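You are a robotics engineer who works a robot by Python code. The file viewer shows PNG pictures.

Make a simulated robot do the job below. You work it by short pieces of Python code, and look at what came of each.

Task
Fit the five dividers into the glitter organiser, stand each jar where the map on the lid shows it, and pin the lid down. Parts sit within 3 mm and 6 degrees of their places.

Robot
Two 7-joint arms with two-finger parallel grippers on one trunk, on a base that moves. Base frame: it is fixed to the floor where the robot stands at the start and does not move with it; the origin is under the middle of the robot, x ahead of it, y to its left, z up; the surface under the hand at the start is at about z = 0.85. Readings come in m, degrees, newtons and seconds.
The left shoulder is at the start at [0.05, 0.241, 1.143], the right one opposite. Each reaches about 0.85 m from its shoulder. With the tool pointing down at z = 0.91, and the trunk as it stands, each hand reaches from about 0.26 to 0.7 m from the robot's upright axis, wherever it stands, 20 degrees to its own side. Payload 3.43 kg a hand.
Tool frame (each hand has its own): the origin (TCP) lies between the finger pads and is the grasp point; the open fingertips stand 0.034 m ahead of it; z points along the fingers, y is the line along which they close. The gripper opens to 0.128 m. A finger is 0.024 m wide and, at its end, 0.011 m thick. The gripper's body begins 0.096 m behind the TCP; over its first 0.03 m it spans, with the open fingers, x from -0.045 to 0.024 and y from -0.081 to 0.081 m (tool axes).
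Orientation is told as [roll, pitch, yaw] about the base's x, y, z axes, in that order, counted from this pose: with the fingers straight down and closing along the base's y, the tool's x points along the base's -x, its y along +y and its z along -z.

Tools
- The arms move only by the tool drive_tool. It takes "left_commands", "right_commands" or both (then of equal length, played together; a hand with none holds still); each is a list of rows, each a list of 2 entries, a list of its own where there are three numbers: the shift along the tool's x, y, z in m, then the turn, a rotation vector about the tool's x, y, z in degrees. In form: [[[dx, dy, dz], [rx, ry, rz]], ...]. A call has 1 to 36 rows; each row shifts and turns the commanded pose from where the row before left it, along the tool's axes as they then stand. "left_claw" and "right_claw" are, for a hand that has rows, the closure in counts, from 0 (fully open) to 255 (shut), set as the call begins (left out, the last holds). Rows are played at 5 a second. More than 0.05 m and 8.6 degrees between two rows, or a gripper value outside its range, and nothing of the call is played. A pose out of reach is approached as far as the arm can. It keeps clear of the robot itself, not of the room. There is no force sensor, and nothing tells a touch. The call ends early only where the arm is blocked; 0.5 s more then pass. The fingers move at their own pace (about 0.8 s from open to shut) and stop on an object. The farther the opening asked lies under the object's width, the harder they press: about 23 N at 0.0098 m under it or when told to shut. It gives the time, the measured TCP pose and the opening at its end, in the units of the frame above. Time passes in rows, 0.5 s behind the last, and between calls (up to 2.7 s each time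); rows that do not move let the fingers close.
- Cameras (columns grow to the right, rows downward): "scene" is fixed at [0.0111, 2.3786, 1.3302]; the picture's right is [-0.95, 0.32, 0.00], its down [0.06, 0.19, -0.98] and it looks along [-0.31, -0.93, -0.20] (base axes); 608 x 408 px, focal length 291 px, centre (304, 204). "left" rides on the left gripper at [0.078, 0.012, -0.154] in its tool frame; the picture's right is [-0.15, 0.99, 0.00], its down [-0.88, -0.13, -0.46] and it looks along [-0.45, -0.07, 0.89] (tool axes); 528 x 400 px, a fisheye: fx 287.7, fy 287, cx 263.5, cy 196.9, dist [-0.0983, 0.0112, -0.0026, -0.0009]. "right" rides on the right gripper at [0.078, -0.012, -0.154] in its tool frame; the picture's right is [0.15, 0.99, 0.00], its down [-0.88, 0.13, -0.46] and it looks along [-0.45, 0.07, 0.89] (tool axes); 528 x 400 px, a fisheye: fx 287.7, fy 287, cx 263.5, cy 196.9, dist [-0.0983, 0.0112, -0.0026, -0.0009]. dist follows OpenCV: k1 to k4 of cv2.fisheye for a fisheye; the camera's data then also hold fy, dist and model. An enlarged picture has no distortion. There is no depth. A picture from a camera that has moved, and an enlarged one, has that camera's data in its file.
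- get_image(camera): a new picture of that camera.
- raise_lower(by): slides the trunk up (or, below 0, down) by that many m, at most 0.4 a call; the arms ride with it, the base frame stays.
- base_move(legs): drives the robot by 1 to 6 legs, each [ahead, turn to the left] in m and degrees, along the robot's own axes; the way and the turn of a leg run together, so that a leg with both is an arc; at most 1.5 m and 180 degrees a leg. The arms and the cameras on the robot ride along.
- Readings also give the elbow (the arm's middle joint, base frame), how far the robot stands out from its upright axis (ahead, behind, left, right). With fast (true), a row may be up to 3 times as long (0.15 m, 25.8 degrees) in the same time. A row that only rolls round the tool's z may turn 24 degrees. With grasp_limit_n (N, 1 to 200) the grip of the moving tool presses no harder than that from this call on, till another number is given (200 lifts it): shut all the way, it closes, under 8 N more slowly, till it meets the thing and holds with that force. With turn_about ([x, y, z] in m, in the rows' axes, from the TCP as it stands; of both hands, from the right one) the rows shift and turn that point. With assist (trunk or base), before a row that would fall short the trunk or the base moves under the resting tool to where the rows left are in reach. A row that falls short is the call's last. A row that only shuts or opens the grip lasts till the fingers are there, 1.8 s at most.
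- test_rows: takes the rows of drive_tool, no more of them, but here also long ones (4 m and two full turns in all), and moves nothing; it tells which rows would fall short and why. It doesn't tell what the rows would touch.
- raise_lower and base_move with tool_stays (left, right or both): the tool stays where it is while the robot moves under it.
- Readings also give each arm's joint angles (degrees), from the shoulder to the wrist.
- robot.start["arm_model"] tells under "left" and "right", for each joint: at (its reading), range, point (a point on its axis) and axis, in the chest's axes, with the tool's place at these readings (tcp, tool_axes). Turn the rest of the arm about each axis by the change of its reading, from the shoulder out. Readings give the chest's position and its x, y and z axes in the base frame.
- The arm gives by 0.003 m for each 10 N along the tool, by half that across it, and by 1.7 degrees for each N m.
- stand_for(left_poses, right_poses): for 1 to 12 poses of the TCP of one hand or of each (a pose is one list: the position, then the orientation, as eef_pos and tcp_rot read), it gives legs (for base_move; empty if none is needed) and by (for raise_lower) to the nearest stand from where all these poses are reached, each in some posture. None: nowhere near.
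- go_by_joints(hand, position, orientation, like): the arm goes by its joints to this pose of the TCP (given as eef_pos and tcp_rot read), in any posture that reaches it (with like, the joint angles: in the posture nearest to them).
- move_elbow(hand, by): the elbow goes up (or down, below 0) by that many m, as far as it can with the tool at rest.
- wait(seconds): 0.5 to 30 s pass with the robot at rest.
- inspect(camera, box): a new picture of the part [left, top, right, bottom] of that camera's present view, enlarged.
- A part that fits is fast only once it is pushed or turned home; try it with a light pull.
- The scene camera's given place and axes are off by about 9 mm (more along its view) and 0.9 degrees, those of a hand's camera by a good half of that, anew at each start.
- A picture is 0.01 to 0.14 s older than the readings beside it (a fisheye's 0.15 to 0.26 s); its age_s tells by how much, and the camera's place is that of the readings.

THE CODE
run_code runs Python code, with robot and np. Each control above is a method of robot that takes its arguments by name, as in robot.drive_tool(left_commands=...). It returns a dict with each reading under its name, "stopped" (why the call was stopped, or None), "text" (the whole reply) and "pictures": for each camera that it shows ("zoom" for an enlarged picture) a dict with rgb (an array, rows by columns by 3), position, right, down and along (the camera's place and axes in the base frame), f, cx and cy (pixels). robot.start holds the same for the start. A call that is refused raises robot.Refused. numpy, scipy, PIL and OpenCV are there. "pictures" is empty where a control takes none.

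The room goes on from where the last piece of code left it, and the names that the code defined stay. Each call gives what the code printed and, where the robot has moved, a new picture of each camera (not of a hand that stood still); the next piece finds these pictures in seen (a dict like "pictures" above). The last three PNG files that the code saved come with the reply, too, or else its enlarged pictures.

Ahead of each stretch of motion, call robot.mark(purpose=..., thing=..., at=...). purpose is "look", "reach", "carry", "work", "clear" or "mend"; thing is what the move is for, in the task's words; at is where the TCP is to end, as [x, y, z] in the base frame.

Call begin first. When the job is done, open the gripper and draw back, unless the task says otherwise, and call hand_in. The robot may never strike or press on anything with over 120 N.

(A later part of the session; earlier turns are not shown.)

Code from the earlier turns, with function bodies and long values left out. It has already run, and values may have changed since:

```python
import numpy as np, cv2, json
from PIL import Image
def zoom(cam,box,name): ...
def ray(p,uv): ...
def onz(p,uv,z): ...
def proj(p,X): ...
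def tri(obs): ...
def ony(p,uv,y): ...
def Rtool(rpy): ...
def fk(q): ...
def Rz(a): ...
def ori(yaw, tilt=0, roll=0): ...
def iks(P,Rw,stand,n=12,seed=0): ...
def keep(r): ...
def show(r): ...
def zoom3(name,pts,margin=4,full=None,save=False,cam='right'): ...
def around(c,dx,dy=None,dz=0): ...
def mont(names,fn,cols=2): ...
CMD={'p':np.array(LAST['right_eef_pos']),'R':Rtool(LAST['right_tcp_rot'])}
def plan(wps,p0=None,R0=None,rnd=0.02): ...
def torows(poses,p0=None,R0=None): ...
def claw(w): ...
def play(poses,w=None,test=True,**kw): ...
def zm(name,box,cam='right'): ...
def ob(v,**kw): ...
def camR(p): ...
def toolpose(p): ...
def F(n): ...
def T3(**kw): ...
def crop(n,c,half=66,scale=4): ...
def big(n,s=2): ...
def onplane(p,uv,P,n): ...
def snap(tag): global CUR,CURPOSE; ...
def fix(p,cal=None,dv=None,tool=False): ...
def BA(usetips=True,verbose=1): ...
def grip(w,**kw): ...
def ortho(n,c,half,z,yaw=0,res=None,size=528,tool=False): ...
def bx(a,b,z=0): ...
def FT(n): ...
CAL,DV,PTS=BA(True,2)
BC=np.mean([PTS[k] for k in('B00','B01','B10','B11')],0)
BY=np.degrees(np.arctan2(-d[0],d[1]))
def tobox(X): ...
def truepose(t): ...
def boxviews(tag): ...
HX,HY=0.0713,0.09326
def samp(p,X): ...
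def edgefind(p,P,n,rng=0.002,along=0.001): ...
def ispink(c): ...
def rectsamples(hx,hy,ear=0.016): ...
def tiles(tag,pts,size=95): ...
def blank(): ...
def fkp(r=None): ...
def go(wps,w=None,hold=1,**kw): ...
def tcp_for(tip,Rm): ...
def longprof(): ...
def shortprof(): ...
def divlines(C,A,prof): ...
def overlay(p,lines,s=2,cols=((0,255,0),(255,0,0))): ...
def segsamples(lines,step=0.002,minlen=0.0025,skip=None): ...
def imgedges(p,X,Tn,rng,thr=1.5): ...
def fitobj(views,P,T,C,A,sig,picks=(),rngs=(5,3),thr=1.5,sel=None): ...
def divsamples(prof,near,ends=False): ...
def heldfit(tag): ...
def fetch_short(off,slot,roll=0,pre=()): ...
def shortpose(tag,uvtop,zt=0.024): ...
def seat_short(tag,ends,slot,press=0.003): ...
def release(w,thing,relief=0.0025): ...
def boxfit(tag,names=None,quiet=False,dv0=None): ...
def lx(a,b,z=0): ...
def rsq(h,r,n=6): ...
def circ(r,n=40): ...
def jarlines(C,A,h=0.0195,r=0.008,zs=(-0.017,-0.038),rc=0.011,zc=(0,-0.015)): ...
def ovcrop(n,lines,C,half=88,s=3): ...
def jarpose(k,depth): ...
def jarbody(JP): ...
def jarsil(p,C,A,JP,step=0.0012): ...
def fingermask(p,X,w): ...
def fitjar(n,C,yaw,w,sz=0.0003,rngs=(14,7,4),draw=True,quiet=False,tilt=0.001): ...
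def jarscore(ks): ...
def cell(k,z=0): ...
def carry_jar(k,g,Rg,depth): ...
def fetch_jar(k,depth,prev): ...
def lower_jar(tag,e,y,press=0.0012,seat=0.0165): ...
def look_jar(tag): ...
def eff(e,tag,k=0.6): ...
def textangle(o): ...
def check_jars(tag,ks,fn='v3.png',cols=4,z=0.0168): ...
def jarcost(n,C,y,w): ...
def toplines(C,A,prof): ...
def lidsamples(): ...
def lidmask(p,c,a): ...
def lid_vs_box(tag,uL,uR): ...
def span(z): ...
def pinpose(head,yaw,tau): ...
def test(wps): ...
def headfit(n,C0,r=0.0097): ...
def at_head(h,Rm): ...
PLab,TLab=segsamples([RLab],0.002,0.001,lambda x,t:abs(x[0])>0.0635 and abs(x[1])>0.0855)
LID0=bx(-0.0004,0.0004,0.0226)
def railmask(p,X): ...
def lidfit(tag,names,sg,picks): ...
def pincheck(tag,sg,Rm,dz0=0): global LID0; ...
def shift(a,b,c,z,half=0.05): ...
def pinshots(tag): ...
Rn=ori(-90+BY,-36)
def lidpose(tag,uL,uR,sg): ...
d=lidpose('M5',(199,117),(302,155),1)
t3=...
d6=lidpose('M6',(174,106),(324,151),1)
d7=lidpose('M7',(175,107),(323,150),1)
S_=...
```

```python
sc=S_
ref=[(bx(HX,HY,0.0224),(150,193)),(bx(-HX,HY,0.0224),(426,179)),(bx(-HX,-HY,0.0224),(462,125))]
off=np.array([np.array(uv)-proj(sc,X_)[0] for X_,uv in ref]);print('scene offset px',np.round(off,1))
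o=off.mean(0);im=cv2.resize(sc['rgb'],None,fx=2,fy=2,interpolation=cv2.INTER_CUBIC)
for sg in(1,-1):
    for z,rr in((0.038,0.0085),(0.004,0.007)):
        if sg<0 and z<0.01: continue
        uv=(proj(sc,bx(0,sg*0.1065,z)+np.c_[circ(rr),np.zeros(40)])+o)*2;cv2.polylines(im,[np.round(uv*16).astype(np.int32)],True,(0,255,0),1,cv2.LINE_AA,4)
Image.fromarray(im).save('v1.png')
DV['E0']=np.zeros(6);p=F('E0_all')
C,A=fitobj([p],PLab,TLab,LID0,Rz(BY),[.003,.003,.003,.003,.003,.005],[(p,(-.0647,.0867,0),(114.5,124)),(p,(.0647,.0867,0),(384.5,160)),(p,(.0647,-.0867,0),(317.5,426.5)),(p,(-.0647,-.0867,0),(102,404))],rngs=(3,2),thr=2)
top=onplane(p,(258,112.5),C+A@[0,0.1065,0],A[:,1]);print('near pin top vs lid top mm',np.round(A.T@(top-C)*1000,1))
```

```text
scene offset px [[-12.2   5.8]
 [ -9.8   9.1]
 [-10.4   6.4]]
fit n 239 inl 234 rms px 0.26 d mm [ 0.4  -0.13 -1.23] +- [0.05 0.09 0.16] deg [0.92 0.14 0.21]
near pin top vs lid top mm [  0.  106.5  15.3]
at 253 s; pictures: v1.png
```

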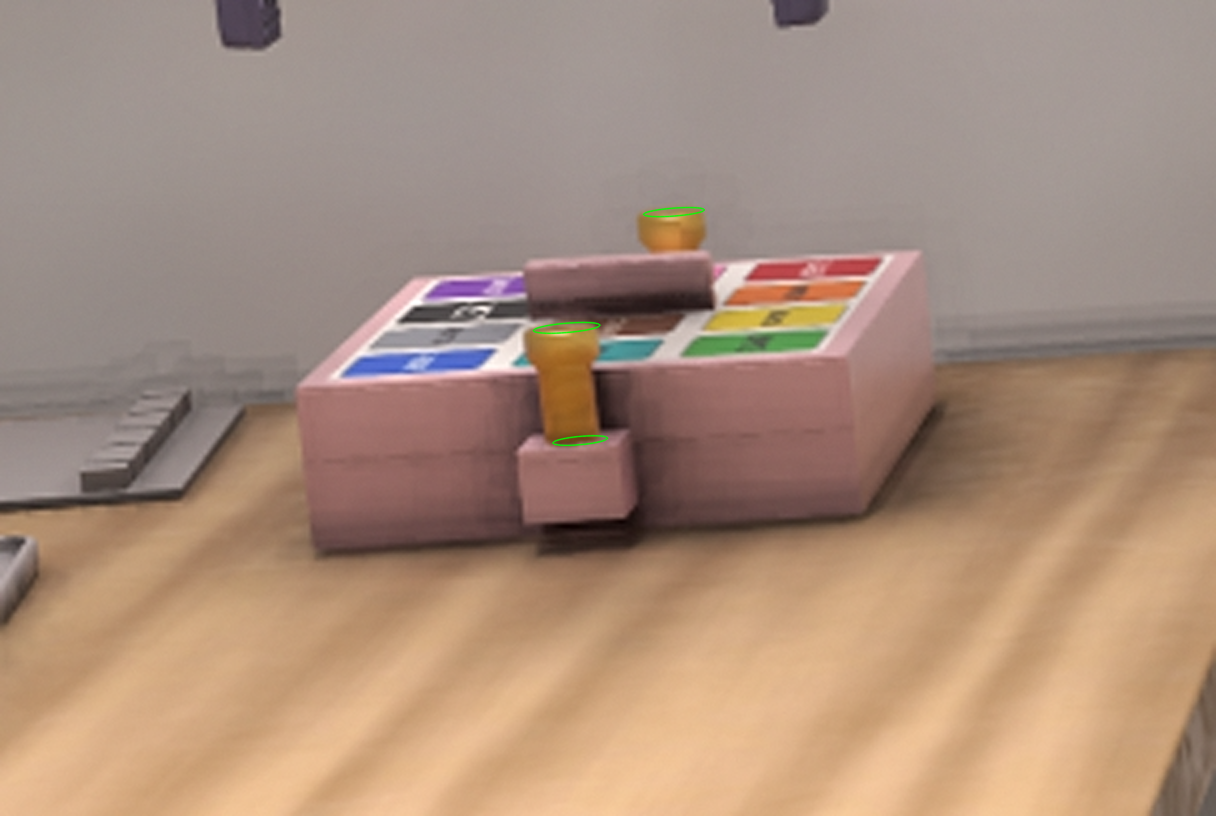

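Request:
hand_in()

```text
Handed in.
```

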